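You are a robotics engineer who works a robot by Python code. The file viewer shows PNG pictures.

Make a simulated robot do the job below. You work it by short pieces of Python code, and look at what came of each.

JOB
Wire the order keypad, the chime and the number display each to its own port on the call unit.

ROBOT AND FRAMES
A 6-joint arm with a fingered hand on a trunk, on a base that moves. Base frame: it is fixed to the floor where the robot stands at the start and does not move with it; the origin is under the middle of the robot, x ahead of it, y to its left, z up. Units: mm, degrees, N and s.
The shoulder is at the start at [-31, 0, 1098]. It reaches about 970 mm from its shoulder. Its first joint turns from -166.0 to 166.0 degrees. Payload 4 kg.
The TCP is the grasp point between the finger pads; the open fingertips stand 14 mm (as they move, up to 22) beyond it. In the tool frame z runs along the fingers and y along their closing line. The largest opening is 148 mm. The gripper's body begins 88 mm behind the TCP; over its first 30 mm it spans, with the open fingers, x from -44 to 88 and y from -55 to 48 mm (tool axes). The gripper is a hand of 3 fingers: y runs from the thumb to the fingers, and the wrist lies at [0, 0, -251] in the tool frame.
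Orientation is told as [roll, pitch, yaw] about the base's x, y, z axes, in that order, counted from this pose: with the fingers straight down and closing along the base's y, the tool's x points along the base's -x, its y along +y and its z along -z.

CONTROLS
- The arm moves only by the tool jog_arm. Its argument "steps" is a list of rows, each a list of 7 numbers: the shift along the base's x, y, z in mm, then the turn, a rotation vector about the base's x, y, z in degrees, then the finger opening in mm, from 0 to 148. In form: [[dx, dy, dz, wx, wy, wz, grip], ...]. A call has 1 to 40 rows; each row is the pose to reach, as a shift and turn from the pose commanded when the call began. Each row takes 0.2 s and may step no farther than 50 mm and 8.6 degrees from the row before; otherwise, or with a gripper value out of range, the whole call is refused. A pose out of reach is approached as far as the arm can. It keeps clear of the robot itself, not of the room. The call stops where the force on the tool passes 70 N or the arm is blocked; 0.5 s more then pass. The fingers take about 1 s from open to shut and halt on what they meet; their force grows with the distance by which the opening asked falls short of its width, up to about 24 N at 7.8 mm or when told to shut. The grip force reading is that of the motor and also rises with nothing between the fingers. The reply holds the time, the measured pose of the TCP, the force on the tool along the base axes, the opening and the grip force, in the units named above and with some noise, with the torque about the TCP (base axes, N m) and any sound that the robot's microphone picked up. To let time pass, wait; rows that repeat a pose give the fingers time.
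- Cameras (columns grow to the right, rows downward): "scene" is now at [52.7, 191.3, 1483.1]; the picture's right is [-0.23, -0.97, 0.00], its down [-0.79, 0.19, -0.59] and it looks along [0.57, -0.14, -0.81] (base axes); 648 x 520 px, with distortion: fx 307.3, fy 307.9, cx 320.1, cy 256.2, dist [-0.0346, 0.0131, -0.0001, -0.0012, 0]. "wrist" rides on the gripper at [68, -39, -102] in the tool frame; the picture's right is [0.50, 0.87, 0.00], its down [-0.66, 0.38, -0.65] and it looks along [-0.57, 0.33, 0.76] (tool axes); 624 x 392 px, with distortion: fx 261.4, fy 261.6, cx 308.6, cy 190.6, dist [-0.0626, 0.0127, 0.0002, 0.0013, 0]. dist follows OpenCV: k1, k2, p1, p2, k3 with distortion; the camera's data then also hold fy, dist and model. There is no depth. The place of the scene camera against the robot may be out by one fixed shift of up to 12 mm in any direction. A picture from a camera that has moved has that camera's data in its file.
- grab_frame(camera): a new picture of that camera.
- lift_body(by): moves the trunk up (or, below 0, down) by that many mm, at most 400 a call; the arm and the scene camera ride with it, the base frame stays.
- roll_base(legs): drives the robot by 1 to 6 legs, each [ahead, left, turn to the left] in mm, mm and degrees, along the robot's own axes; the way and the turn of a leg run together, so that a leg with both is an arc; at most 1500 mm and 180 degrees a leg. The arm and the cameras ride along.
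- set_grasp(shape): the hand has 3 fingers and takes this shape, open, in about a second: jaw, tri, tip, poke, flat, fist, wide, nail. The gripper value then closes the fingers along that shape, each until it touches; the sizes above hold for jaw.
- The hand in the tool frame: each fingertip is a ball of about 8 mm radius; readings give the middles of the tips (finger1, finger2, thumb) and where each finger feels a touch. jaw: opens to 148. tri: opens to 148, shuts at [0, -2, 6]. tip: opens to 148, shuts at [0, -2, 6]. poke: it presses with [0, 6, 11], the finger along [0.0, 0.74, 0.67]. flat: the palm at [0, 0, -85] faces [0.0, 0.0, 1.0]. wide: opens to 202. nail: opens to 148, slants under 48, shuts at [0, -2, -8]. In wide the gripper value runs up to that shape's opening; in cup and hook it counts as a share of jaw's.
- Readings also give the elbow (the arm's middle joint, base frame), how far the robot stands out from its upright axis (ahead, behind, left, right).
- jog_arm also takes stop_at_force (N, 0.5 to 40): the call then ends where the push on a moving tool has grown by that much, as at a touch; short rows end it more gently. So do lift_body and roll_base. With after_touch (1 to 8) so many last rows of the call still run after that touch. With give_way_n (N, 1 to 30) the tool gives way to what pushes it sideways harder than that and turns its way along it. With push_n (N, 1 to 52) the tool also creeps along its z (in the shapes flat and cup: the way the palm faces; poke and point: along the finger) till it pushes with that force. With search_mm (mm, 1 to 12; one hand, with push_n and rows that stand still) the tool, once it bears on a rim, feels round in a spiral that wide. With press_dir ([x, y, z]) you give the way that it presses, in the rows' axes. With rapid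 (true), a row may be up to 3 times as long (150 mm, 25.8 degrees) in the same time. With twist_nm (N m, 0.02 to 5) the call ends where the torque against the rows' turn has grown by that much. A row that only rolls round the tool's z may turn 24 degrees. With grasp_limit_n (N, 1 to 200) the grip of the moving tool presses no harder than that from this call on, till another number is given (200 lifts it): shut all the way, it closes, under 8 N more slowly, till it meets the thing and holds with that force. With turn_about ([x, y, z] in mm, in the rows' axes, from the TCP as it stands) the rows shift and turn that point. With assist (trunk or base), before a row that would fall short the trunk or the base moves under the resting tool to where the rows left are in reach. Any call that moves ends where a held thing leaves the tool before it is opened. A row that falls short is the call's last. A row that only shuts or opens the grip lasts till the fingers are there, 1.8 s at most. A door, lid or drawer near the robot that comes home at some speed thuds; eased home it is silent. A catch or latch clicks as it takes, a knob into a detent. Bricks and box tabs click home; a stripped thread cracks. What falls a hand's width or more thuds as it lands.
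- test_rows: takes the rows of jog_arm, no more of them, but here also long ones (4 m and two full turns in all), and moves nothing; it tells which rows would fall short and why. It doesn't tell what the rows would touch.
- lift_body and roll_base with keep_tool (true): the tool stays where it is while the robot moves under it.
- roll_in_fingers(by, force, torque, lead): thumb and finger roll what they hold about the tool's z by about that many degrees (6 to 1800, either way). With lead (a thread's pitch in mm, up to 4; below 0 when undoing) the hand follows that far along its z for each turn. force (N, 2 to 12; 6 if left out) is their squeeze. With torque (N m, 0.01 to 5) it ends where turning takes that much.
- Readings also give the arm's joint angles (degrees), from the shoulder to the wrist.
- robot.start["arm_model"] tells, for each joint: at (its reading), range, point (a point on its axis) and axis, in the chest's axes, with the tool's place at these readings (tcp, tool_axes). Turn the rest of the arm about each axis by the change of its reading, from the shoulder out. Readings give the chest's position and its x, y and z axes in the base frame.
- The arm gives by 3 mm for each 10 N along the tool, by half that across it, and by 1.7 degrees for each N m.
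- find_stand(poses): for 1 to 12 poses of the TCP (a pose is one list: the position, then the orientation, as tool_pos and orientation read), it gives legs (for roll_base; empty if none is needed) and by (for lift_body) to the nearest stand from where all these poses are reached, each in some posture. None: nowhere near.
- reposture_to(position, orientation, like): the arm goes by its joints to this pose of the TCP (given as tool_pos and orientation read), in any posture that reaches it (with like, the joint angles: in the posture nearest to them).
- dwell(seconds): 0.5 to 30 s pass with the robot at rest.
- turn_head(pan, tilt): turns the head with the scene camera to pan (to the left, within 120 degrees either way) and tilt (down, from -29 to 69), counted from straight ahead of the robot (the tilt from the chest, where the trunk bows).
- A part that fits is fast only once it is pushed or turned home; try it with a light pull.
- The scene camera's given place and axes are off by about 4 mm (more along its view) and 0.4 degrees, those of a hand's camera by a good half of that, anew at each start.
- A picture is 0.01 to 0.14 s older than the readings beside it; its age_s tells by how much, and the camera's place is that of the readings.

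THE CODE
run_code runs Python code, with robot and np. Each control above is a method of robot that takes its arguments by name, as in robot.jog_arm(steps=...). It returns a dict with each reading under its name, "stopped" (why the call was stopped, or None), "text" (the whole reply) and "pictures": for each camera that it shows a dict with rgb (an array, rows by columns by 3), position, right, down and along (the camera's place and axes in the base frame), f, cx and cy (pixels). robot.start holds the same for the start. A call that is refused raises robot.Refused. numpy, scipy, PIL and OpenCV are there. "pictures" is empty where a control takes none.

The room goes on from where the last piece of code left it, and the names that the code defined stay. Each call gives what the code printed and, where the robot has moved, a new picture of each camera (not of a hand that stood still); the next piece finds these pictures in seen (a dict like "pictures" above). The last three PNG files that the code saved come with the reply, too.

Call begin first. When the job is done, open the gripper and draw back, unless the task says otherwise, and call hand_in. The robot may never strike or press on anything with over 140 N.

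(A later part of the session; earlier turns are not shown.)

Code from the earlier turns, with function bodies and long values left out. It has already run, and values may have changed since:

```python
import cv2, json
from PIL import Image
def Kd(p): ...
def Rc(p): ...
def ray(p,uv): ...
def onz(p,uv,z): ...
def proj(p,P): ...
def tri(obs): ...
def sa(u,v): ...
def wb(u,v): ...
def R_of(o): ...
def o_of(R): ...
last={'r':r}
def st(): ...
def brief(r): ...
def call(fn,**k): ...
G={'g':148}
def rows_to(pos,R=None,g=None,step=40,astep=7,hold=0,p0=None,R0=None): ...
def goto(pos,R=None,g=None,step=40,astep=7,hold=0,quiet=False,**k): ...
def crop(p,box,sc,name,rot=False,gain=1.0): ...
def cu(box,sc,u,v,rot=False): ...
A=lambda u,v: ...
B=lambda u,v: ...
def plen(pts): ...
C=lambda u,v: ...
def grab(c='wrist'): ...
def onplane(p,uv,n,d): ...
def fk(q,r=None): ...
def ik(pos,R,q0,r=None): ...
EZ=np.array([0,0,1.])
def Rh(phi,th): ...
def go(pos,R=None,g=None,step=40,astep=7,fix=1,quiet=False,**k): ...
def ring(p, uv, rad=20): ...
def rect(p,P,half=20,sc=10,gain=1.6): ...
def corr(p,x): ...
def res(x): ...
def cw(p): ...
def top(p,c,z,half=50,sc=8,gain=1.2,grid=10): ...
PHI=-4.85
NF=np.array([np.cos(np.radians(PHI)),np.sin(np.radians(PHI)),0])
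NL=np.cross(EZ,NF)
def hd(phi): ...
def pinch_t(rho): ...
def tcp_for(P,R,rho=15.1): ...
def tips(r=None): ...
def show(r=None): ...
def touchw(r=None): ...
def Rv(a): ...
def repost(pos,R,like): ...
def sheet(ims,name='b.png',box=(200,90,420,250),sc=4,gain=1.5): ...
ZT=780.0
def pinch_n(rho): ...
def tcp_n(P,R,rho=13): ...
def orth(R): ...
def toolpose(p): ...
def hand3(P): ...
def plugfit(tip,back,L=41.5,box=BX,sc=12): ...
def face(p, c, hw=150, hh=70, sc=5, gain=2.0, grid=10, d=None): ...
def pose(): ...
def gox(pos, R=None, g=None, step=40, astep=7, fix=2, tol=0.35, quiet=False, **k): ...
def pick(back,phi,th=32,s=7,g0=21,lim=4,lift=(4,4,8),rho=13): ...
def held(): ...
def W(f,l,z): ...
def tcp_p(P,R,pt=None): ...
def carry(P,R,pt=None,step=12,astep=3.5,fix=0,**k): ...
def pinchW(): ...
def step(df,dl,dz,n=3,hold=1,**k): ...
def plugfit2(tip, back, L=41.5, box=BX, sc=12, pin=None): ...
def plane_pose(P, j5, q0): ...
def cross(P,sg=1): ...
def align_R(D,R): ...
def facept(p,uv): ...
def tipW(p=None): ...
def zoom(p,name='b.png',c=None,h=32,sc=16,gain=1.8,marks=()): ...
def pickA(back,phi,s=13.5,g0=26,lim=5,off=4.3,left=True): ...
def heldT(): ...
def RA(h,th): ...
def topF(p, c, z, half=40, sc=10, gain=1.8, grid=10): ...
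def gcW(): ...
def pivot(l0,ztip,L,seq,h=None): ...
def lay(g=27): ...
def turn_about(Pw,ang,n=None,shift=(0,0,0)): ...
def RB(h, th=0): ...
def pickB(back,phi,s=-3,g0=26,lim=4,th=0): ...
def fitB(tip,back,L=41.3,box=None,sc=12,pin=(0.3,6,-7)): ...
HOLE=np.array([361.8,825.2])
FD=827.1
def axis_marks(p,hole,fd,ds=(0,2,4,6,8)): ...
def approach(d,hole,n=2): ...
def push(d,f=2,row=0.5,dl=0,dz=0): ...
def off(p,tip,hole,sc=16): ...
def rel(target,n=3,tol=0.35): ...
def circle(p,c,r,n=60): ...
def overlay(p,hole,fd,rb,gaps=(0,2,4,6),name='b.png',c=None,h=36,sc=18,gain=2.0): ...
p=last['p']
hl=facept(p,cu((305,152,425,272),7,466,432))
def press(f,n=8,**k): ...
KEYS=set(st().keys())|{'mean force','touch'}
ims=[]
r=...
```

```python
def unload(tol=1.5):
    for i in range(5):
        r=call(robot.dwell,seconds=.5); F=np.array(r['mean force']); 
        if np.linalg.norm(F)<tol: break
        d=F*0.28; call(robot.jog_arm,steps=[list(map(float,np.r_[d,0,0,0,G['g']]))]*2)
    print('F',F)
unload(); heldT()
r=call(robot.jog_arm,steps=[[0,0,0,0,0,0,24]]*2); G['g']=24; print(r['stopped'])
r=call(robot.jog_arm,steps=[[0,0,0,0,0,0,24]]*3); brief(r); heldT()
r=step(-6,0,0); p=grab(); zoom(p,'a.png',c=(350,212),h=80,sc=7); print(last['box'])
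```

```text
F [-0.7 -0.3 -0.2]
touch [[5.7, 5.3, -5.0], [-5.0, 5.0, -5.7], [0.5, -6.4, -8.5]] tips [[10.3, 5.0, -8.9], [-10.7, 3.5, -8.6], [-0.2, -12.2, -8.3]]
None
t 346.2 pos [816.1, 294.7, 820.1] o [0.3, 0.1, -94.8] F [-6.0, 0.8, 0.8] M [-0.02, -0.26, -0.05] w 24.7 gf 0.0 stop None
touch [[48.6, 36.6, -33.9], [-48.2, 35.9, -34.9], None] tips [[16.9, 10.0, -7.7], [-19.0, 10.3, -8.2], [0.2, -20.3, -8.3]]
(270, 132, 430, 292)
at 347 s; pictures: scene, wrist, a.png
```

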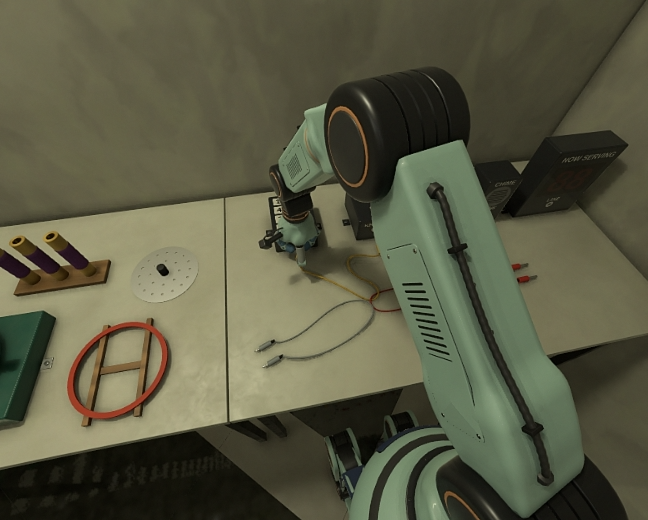

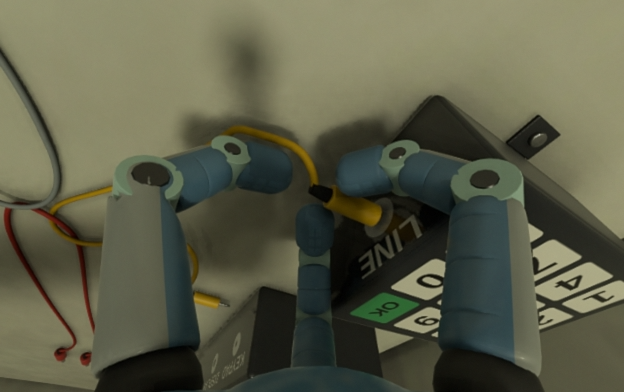

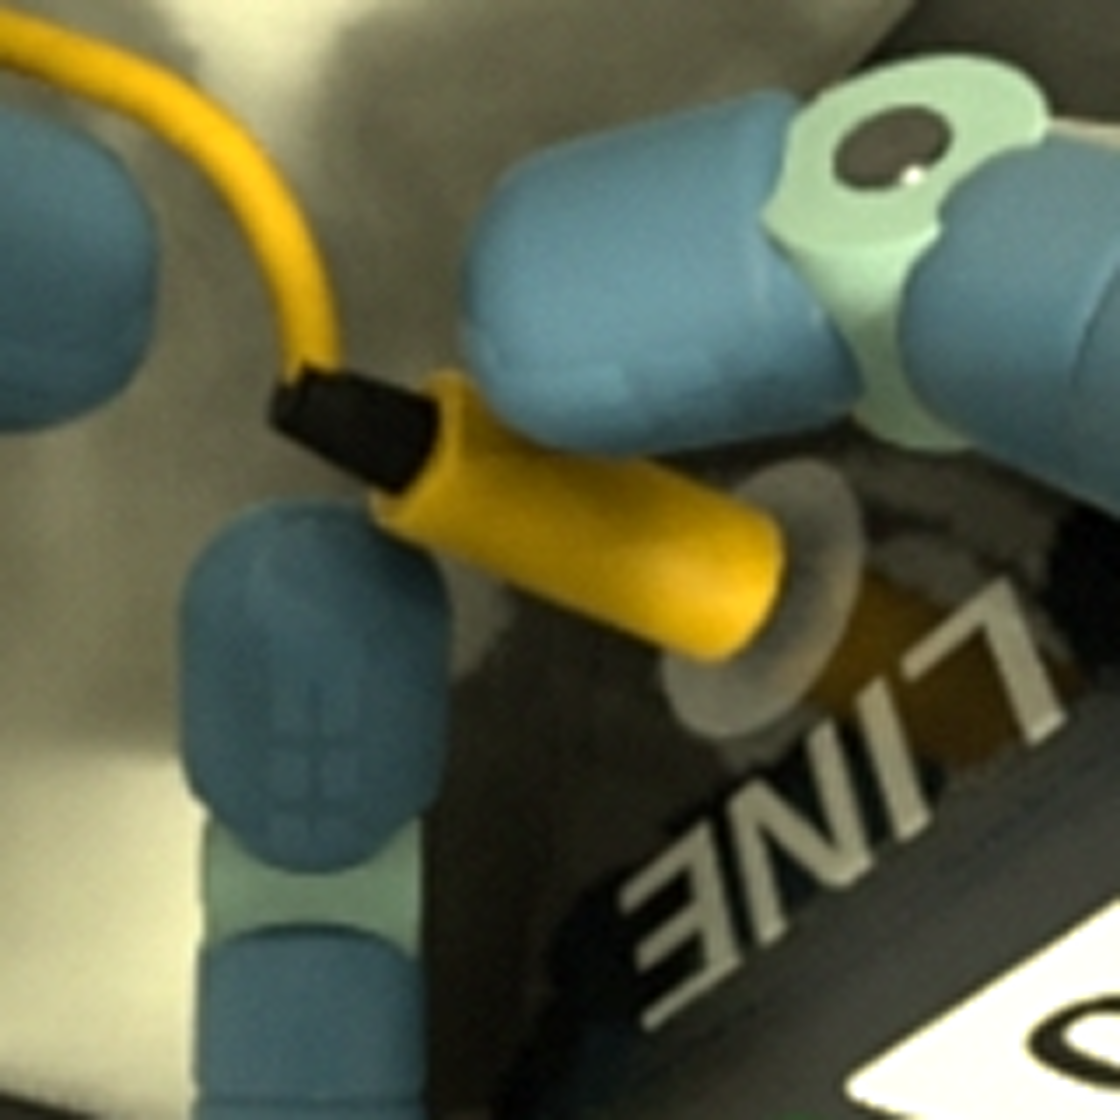

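```python
import inspect
p=grab(); Image.fromarray(cv2.resize(p['rgb'],None,fx=2,fy=2,interpolation=cv2.INTER_CUBIC)).save('a.png')
s=grab('scene'); Image.fromarray(cv2.resize(s['rgb'],None,fx=2,fy=2,interpolation=cv2.INTER_CUBIC)).save('c.png')
r=st(); print({k:r[k] for k in r if k not in('pictures','text')})
```

```text
{'stopped': None, 'time_s': 347.2, 'tool_pos': [813.5, 294.0, 819.3], 'orientation': [-0.2, 0.2, -94.7], 'wrist_force': [-0.4, -0.9, 0.2], 'moment': [0.01, 0.02, -0.01], 'gripper_width': 23.1, 'gripper_force': 0.1, 'shape': 'nail', 'fingertips': [[16.5, 11.4, -8.1], [-15.8, 10.7, -8.2], [0.2, -20.3, -8.3]], 'joint angles': [-11.3, 40.9, 0.0, 90.7, -2.5, 39.9, 17.9], 'elbow': [570.0, 236.9, 1311.7], "joints allow a turn about the tool's z of": [150.0, -190.0], 'trunk travel left (down, up)': [-250.0, 67.0], 'robot x, y, heading': [297.1, 184.8, 0.0], 'stands out': [573.0, 293.0, 349.0, 260.0], 'chest position': [235.7, 184.3, 1101.9], 'chest axes': [[0.988, 0.0004, -0.1542], [-0.0005, 1.0, 0.0], [0.1542, 0.0001, 0.988]], 'head pan, tilt': [-15.1, 54.9]}
at 347 s; pictures: a.png, c.png
```

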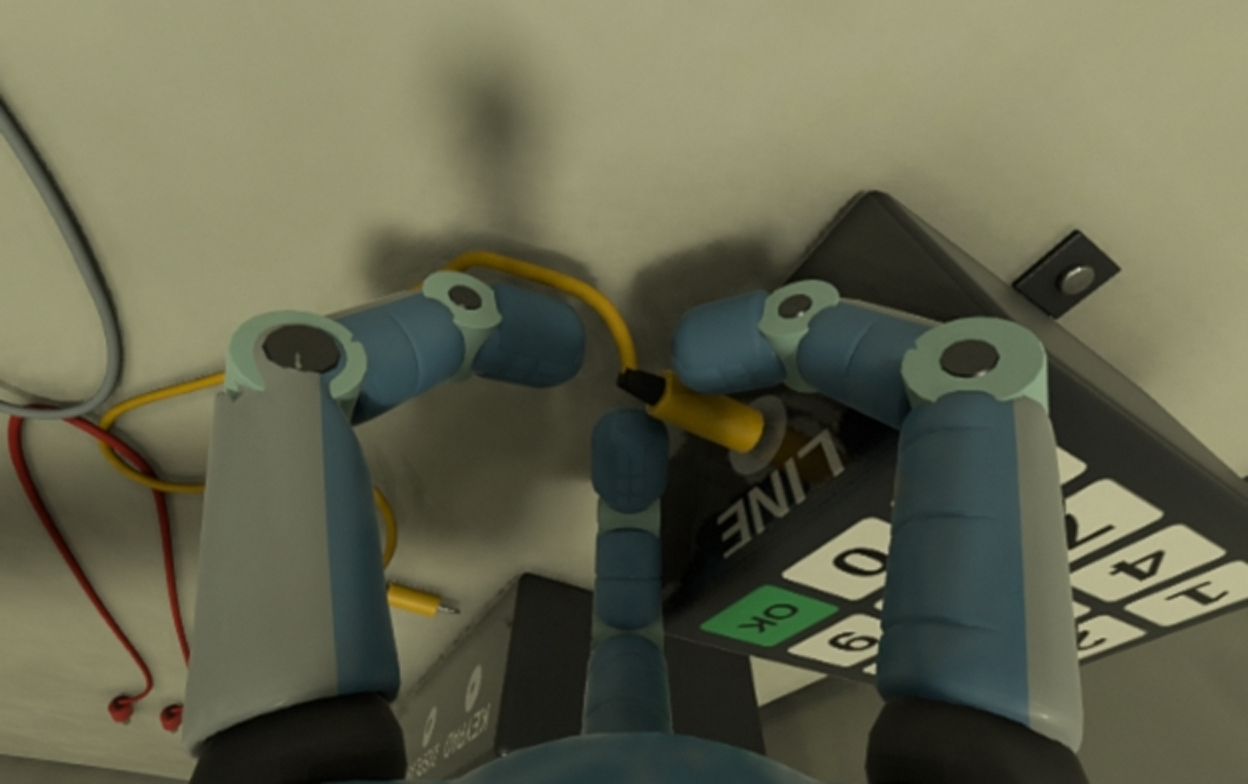

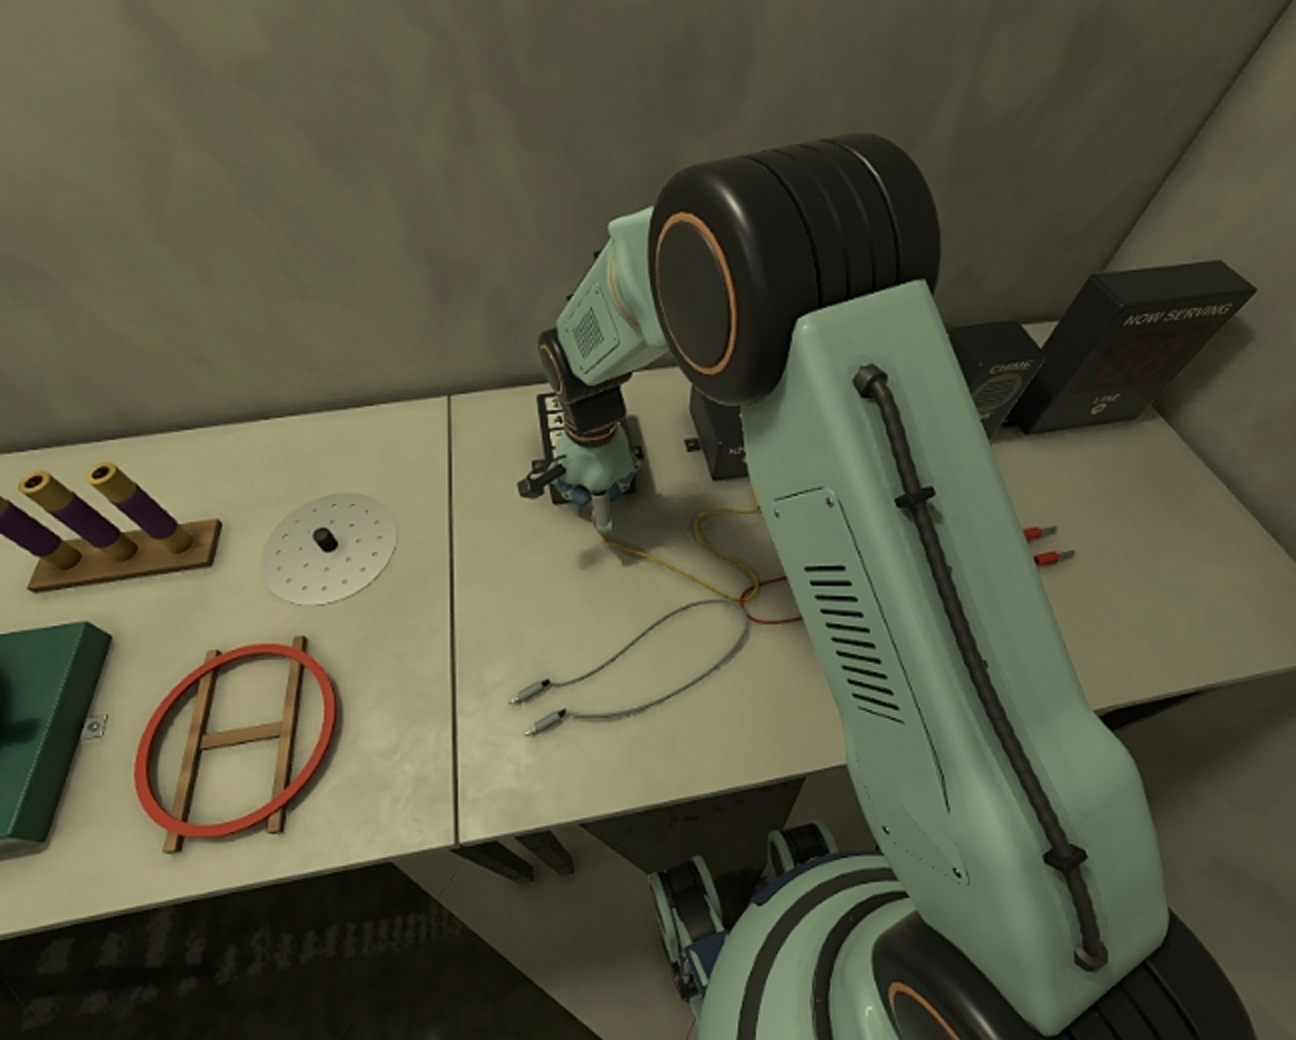

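```python
TH=np.array([0,-18.,-8.3])
t,R=pose(); P0=t+R@np.array([0,-20.3,-8.3]); print([P0@NF,P0@NL,P0[2]])
r=carry(W(785.3-8-9,361.8,825.5),RB(PHI,20),pt=TH,step=6,astep=3,fix=1,stop_at_force=5)
print(r['joint angles'])
r=call(robot.jog_arm,steps=[[0,0,0,0,0,0,20]]*2,grasp_limit_n=200); G['g']=20; brief(r); heldT()
p=grab(); Image.fromarray(cv2.resize(p['rgb'],None,fx=2,fy=2,interpolation=cv2.INTER_CUBIC)).save('a.png')
overlay(p,HOLE,FD,6.0)
```

```text
[np.float64(765.2157269063673), np.float64(361.36952599891197), np.float64(828.8881142086215)]
err [-0.67, 1.03, 0.7] ang 0.24 n 1 F [0.6, 1.3, -0.7] w 24.0 gf 0.0 None
[-14.0, 34.3, 0.0, 109.0, -43.0, 12.1, 59.4]
t 350.3 pos [815.4, 295.4, 823.5] o [20.0, 0.2, -94.9] F [-0.9, 1.1, 0.0] M [0.02, -0.01, -0.01] w 19.1 gf 0.0 stop None
touch None tips [[13.1, 9.5, -9.1], [-14.3, 8.2, -10.1], [0.7, -17.1, -9.0]]
at 350 s; pictures: scene, wrist, a.png, b.png
```

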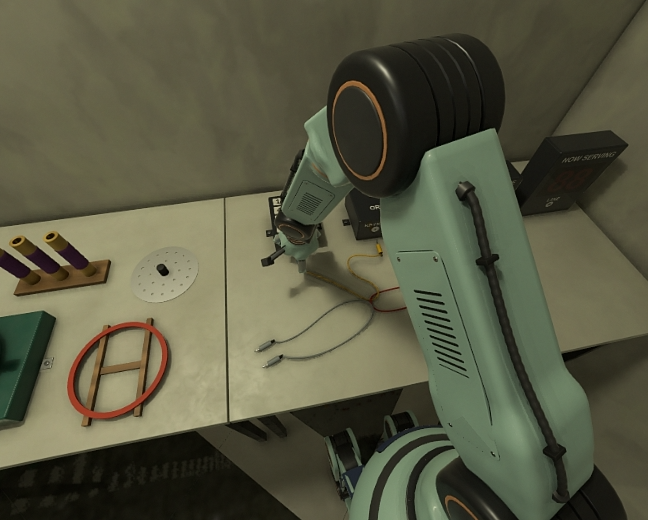

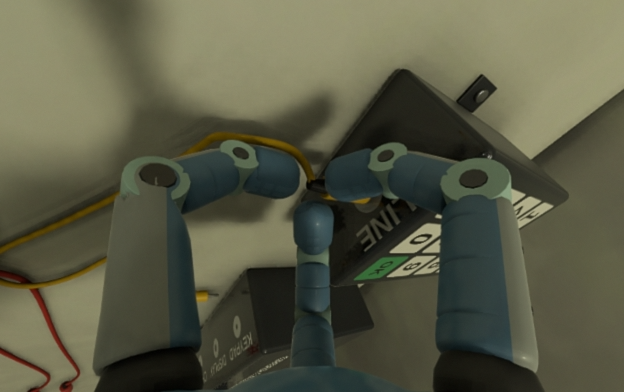

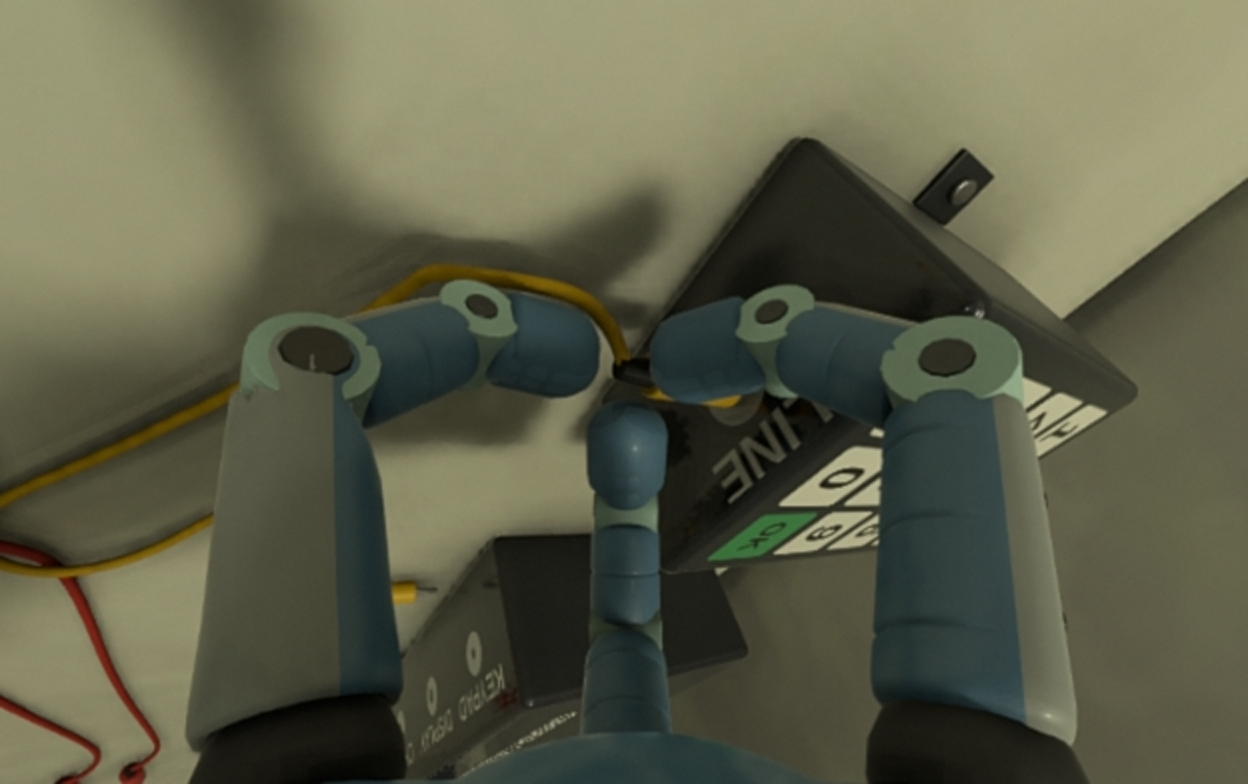

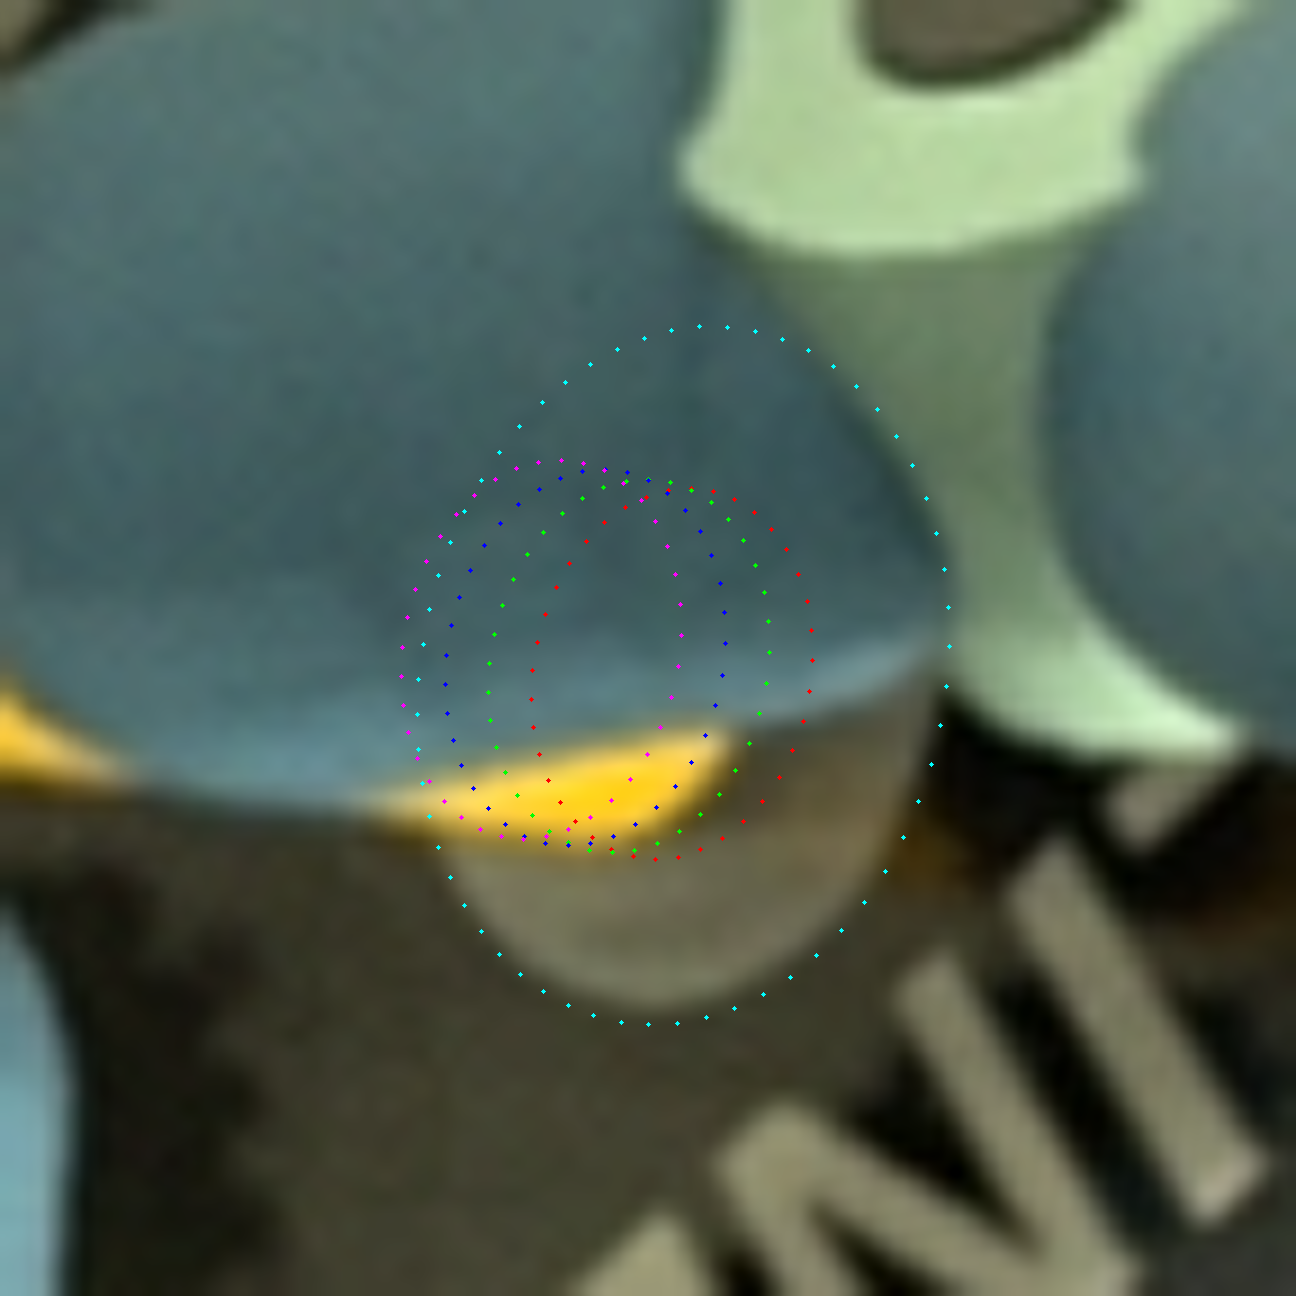

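```python
def thW(p=None):
    r=st()
    if p is None: pose(); p=last['p']
    t,Rn=toolpose(p); X=t+Rn@np.array(r['fingertips'][2]); return np.array([X@NF-FD,X@NL,X[2]])
print(thW())
r=step(14,0,0,n=14,hold=0,stop_at_force=3); brief(r); heldT(); print(thW(), r.get('sound'))
p=grab(); Image.fromarray(cv2.resize(p['rgb'][110:290,200:460],None,fx=5,fy=5,interpolation=cv2.INTER_CUBIC)).save('a.png')
```

```text
[-58.8 363.6 827.1]
t 353.4 pos [825.7, 293.7, 826.5] o [20.0, 0.2, -94.9] F [-2.9, 0.0, 0.4] M [0.02, 0.0, 0.05] w 20.0 gf 0.1 stop stopped in row 13: the force on the tool changed by as much as was asked; the commanded pose now lies on the row's line, as far along as the tool got
touch [None, None, [0.1, -12.7, -0.7]] tips [[14.8, 8.9, -8.7], [-15.8, 8.5, -8.1], [0.1, -19.2, -8.1]]
[-50.8 362.8 828.5] None
at 353 s; pictures: scene, wrist, a.png
```

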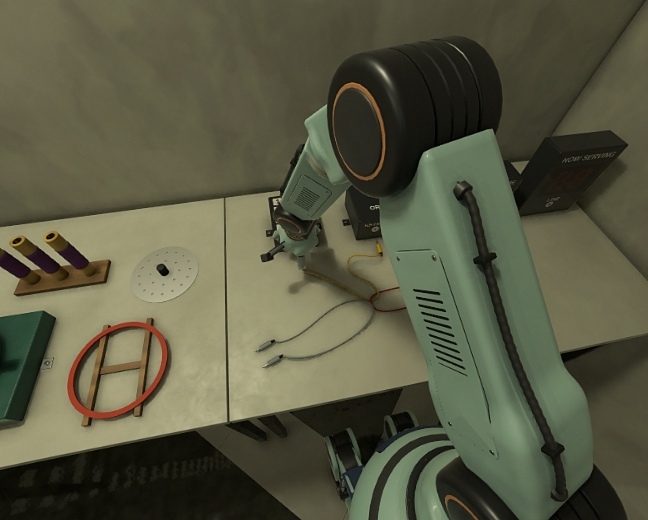

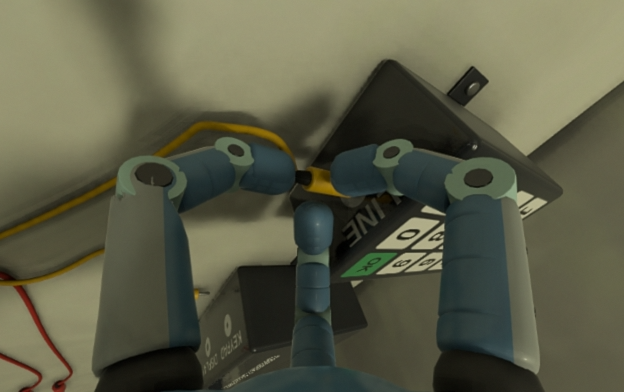

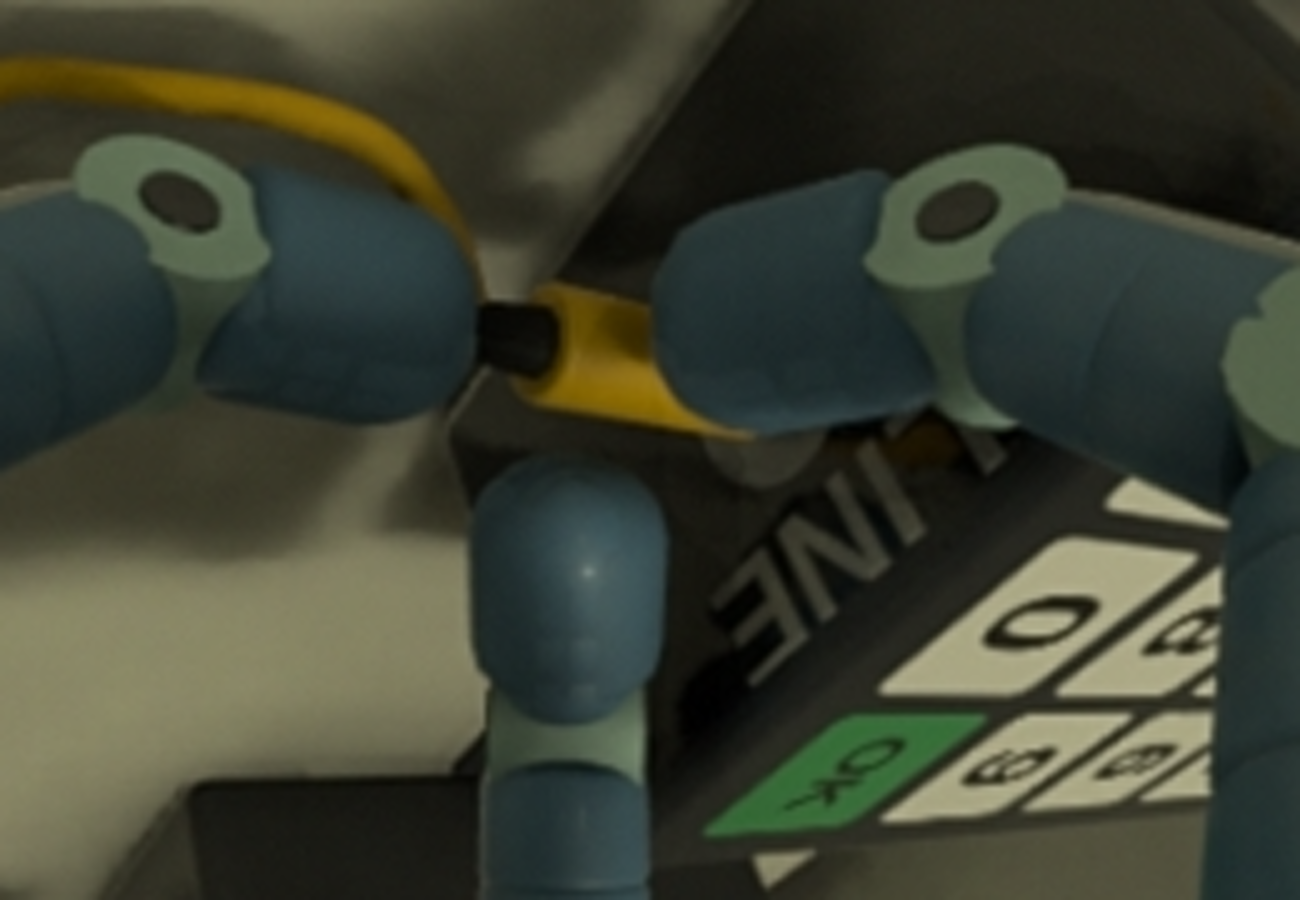

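```python
def pushlog(fmax=25,d=1.0,n=16,dl=0,dz=0):
    for i in range(n):
        r=step(d,dl,dz,n=1,hold=2)
        F=np.array(r.get('mean force',r['wrist_force'])); tw=thW()
        print(i,'thumb',tw.round(1),'F %.1f %.1f %.1f'%(F@NF,F@NL,F[2]),'M',r['moment'],'w',r['gripper_width'],'gf',r['gripper_force'],r.get('touch'),r.get('sound'),r['stopped'])
        if -F@NF>fmax or r['stopped']: break
    return r
r=pushlog(24,1.0,14)
p=grab(); Image.fromarray(cv2.resize(p['rgb'][110:290,200:460],None,fx=5,fy=5,interpolation=cv2.INTER_CUBIC)).save('a.png')
```

```text
0 thumb [-49.2 362.3 825.1] F -5.2 -0.2 0.2 M [0.0, 0.01, -0.01] w 20.0 gf 0.0 [None, None, [-0.1, -15.1, -0.9]] None None
1 thumb [-47.6 362.4 826.5] F -5.8 -0.3 -0.6 M [0.04, 0.04, 0.02] w 19.6 gf 0.0 [None, None, [0.3, -12.0, -4.8]] None None
2 thumb [-46.8 362.4 826.2] F -7.0 -0.3 -0.2 M [0.03, 0.01, -0.02] w 19.9 gf 0.1 [None, None, [-0.2, -13.5, -5.5]] None None
3 thumb [-46.3 362.2 827.7] F -8.1 0.1 0.3 M [-0.02, 0.04, -0.01] w 20.0 gf 0.1 [None, None, [0.0, -12.6, -4.6]] None None
4 thumb [-45.8 362.  828.3] F -8.8 -0.2 0.1 M [0.02, 0.02, 0.01] w 20.4 gf 0.2 [None, None, [-0.1, -13.0, -6.2]] None None
5 thumb [-45.5 362.  826.8] F -8.8 -0.1 0.0 M [-0.03, -0.01, 0.01] w 19.3 gf 0.0 [None, None, [-0.9, -12.9, -5.1]] None None
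6 thumb [-45.3 362.  828.4] F -9.0 -0.4 -0.1 M [0.02, -0.01, -0.01] w 19.9 gf 0.1 [None, None, [0.5, -12.3, -4.5]] None None
7 thumb [-45.7 360.9 827. ] F -9.7 -0.2 0.1 M [-0.03, -0.02, 0.0] w 20.0 gf 0.1 [None, None, [-0.7, -13.3, -5.6]] None None
8 thumb [-45.1 361.5 826.5] F -10.8 0.2 0.3 M [0.0, -0.03, 0.0] w 20.2 gf 0.1 [None, None, [0.0, -14.1, -6.0]] None None
9 thumb [-44.8 361.9 826.8] F -12.3 -0.8 0.2 M [-0.03, 0.03, 0.02] w 20.7 gf 0.1 [None, None, [-0.4, -14.6, -6.6]] None None
10 thumb [-44.6 361.6 827.3] F -15.1 0.7 1.2 M [-0.04, 0.02, -0.03] w 20.6 gf 0.2 [None, None, [-0.2, -14.8, -6.0]] None None
11 thumb [-45.6 362.4 828.2] F -18.5 -0.1 0.7 M [0.01, 0.0, -0.04] w 20.6 gf 0.0 [None, None, [0.2, -14.2, -5.7]] None None
12 thumb [-45.4 362.4 828.2] F -21.8 -0.1 0.9 M [-0.02, -0.05, 0.02] w 20.7 gf 0.1 [None, None, [-0.4, -14.8, -5.4]] None None
13 thumb [-45.5 362.3 828.1] F -21.8 0.3 0.3 M [0.0, -0.04, 0.01] w 21.2 gf 0.1 [None, None, [0.4, -15.7, -5.8]] None None
at 364 s; pictures: scene, wrist, a.png
```

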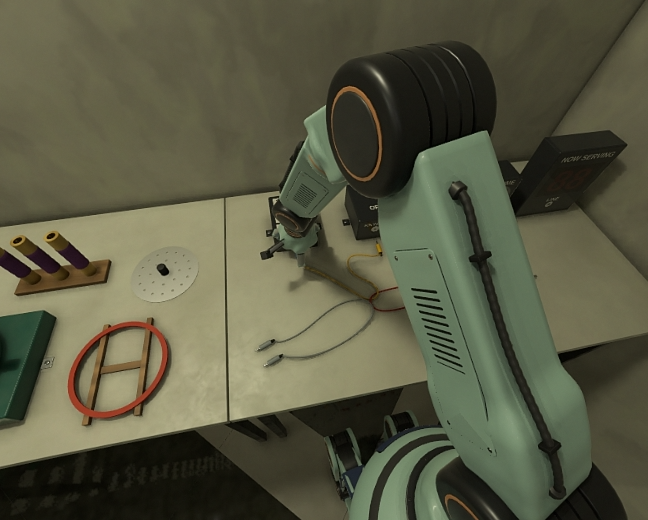

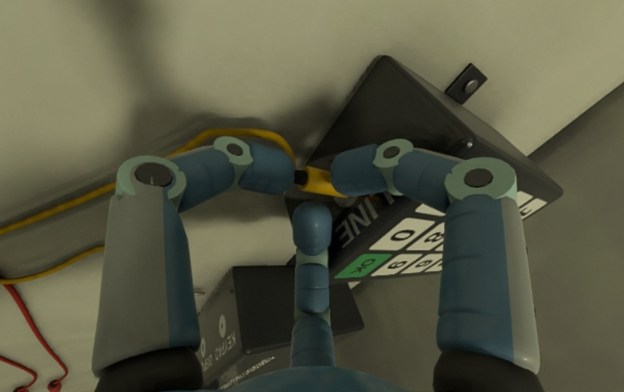

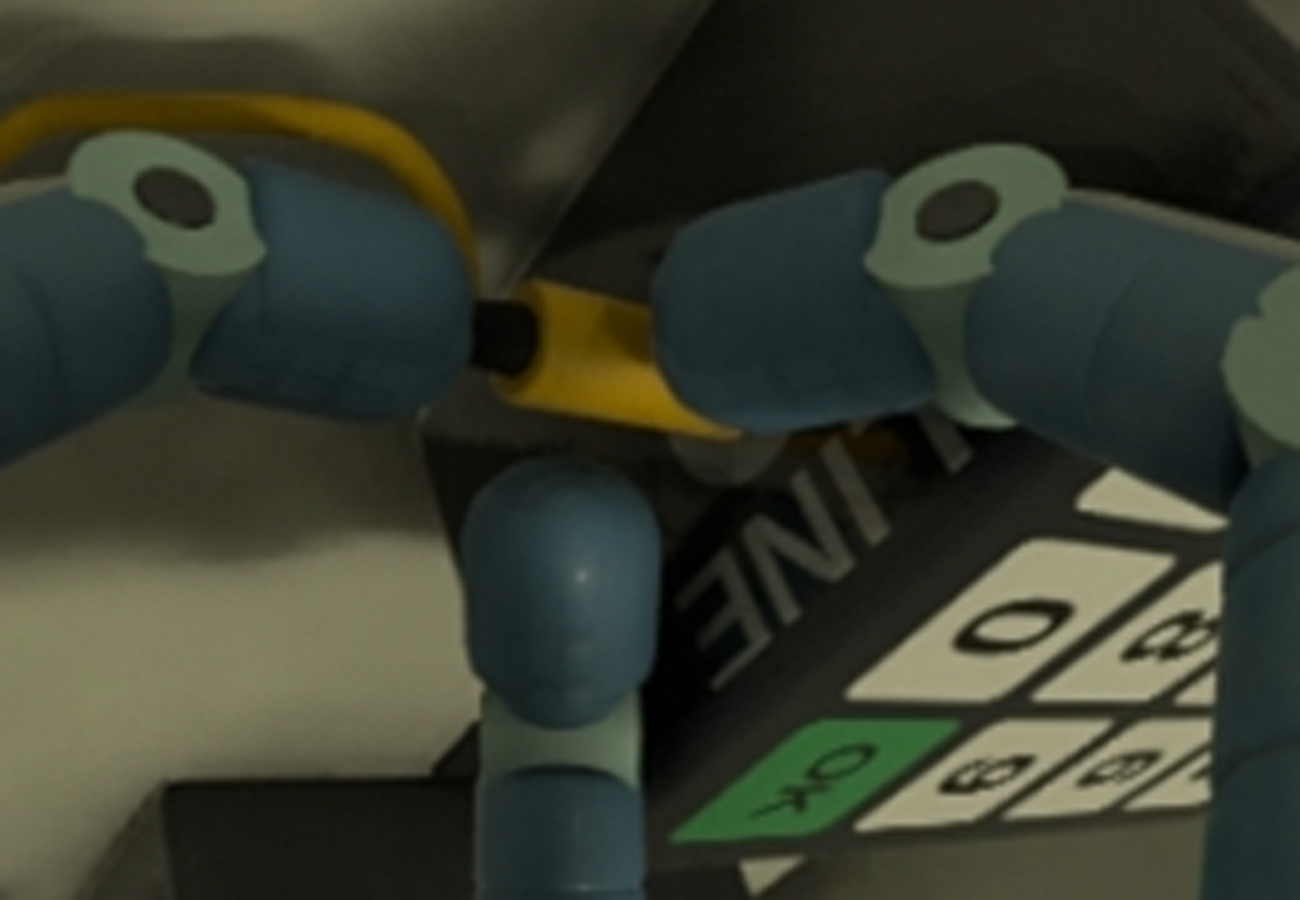

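```python
r=pushlog(27,1.0,3)
r=step(-16,0,0,n=6); brief(r)
r=carry(W(785.3-8-12,361.8,829),RB(PHI,0),pt=TH,step=6,astep=4,fix=0,stop_at_force=5)
r=call(robot.jog_arm,steps=[[0,0,0,0,0,0,28]]*2); G['g']=28; brief(r); heldT()
p=grab(); Image.fromarray(cv2.resize(p['rgb'],None,fx=2,fy=2,interpolation=cv2.INTER_CUBIC)).save('a.png')
overlay(p,HOLE,FD,6.0)
```

```text
0 thumb [-45.5 362.1 827.9] F -24.8 0.3 0.5 M [-0.03, 0.0, 0.02] w 21.1 gf 0.0 [None, None, [-0.6, -14.0, -6.4]] None None
1 thumb [-44.4 362.8 826.4] F -27.5 -0.6 0.9 M [-0.01, -0.02, 0.01] w 21.4 gf 0.0 [None, None, [0.3, -14.1, -6.2]] None None
t 367.3 pos [824.4, 294.1, 824.9] o [20.0, 0.2, -94.9] F [-1.7, 1.7, -2.6] M [0.02, -0.06, -0.06] w 17.9 gf 0.1 stop None
err [0.96, -0.84, -0.27] ang 0.39 n 0 F [-0.5, 0.0, 0.5] w 19.9 gf 0.0 None
t 369.9 pos [812.1, 293.6, 820.8] o [0.4, 0.1, -94.8] F [-0.6, -0.3, 0.4] M [-0.01, 0.01, 0.03] w 26.8 gf 0.2 stop None
touch None tips [[19.3, 11.0, -7.6], [-19.5, 10.3, -8.3], [-0.6, -21.8, -7.8]]
at 370 s; pictures: scene, wrist, a.png, b.png
```

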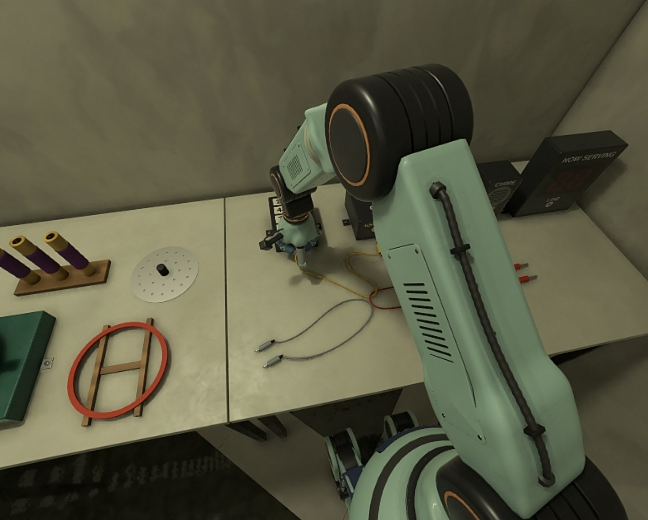

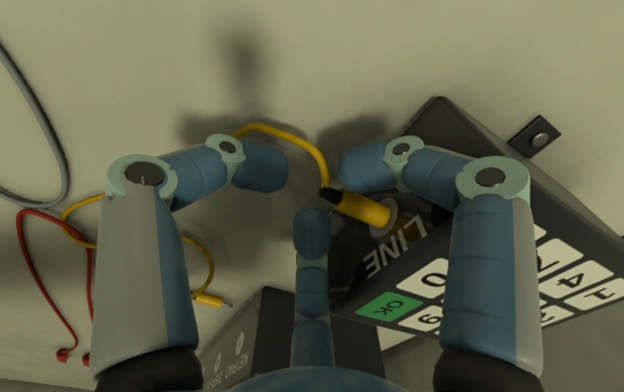

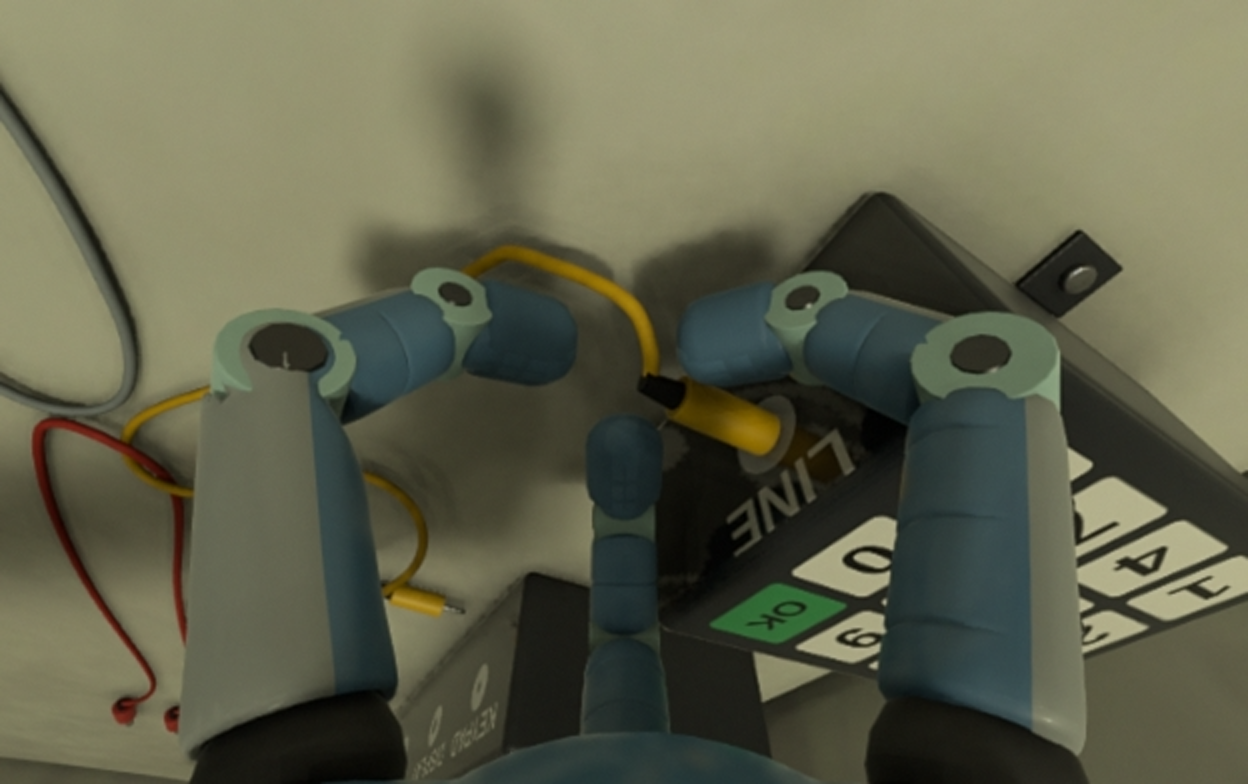

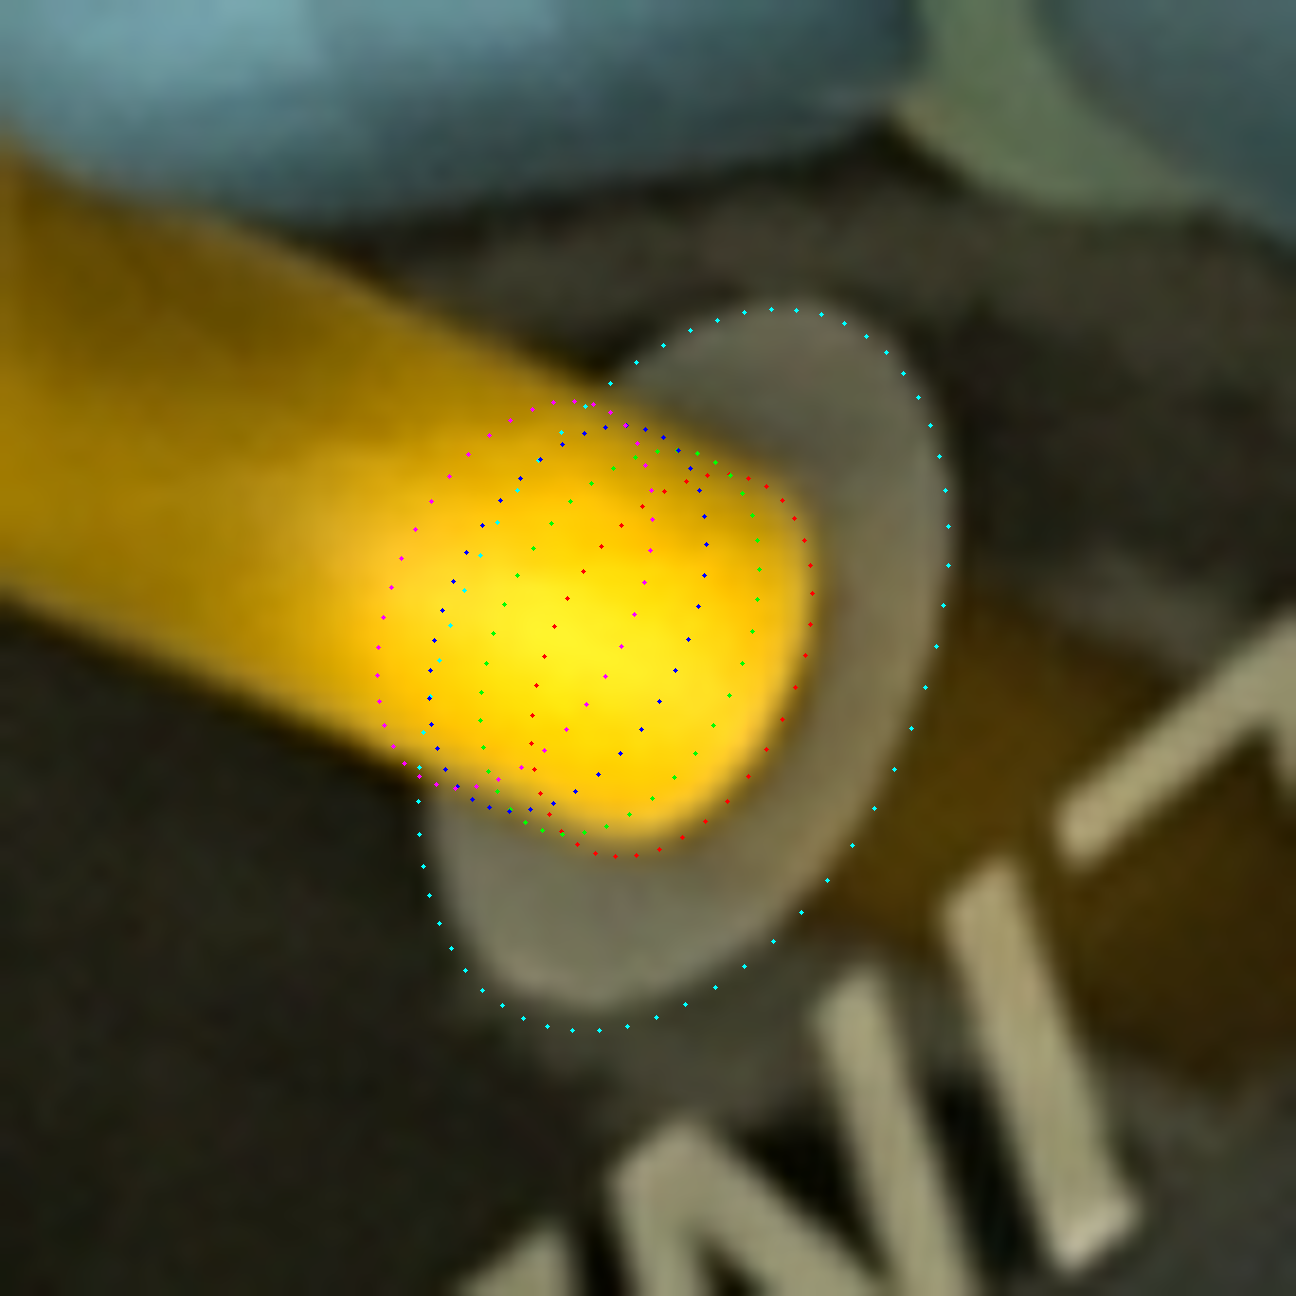

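```python
r=step(-5,0,70,n=6); brief(r)
r=gox([760,95,ZT+70],RB(PHI),g=60,step=25,fix=0); print(r['joint angles'])
p=grab(); Image.fromarray(top(cw(p),(770,85),ZT+6,half=70,sc=7)).save('a.png')
Image.fromarray(top(cw(p),(720,130),ZT+2,half=200,sc=3,grid=50)).save('b.png')
```

```text
t 371.6 pos [807.2, 295.0, 890.9] o [0.4, 0.1, -94.8] F [1.2, 0.3, 0.2] M [-0.02, -0.01, -0.02] w 27.2 gf 0.2 stop None
err [-0.8, -1.1, 2.41] ang 0.18 n 0 F [-0.2, -0.1, 0.1] w 60.1 gf 0.0 None
[10.6, 31.4, 0.0, 104.1, 2.8, 36.0, -7.9]
at 374 s; pictures: scene, wrist, a.png, b.png
```

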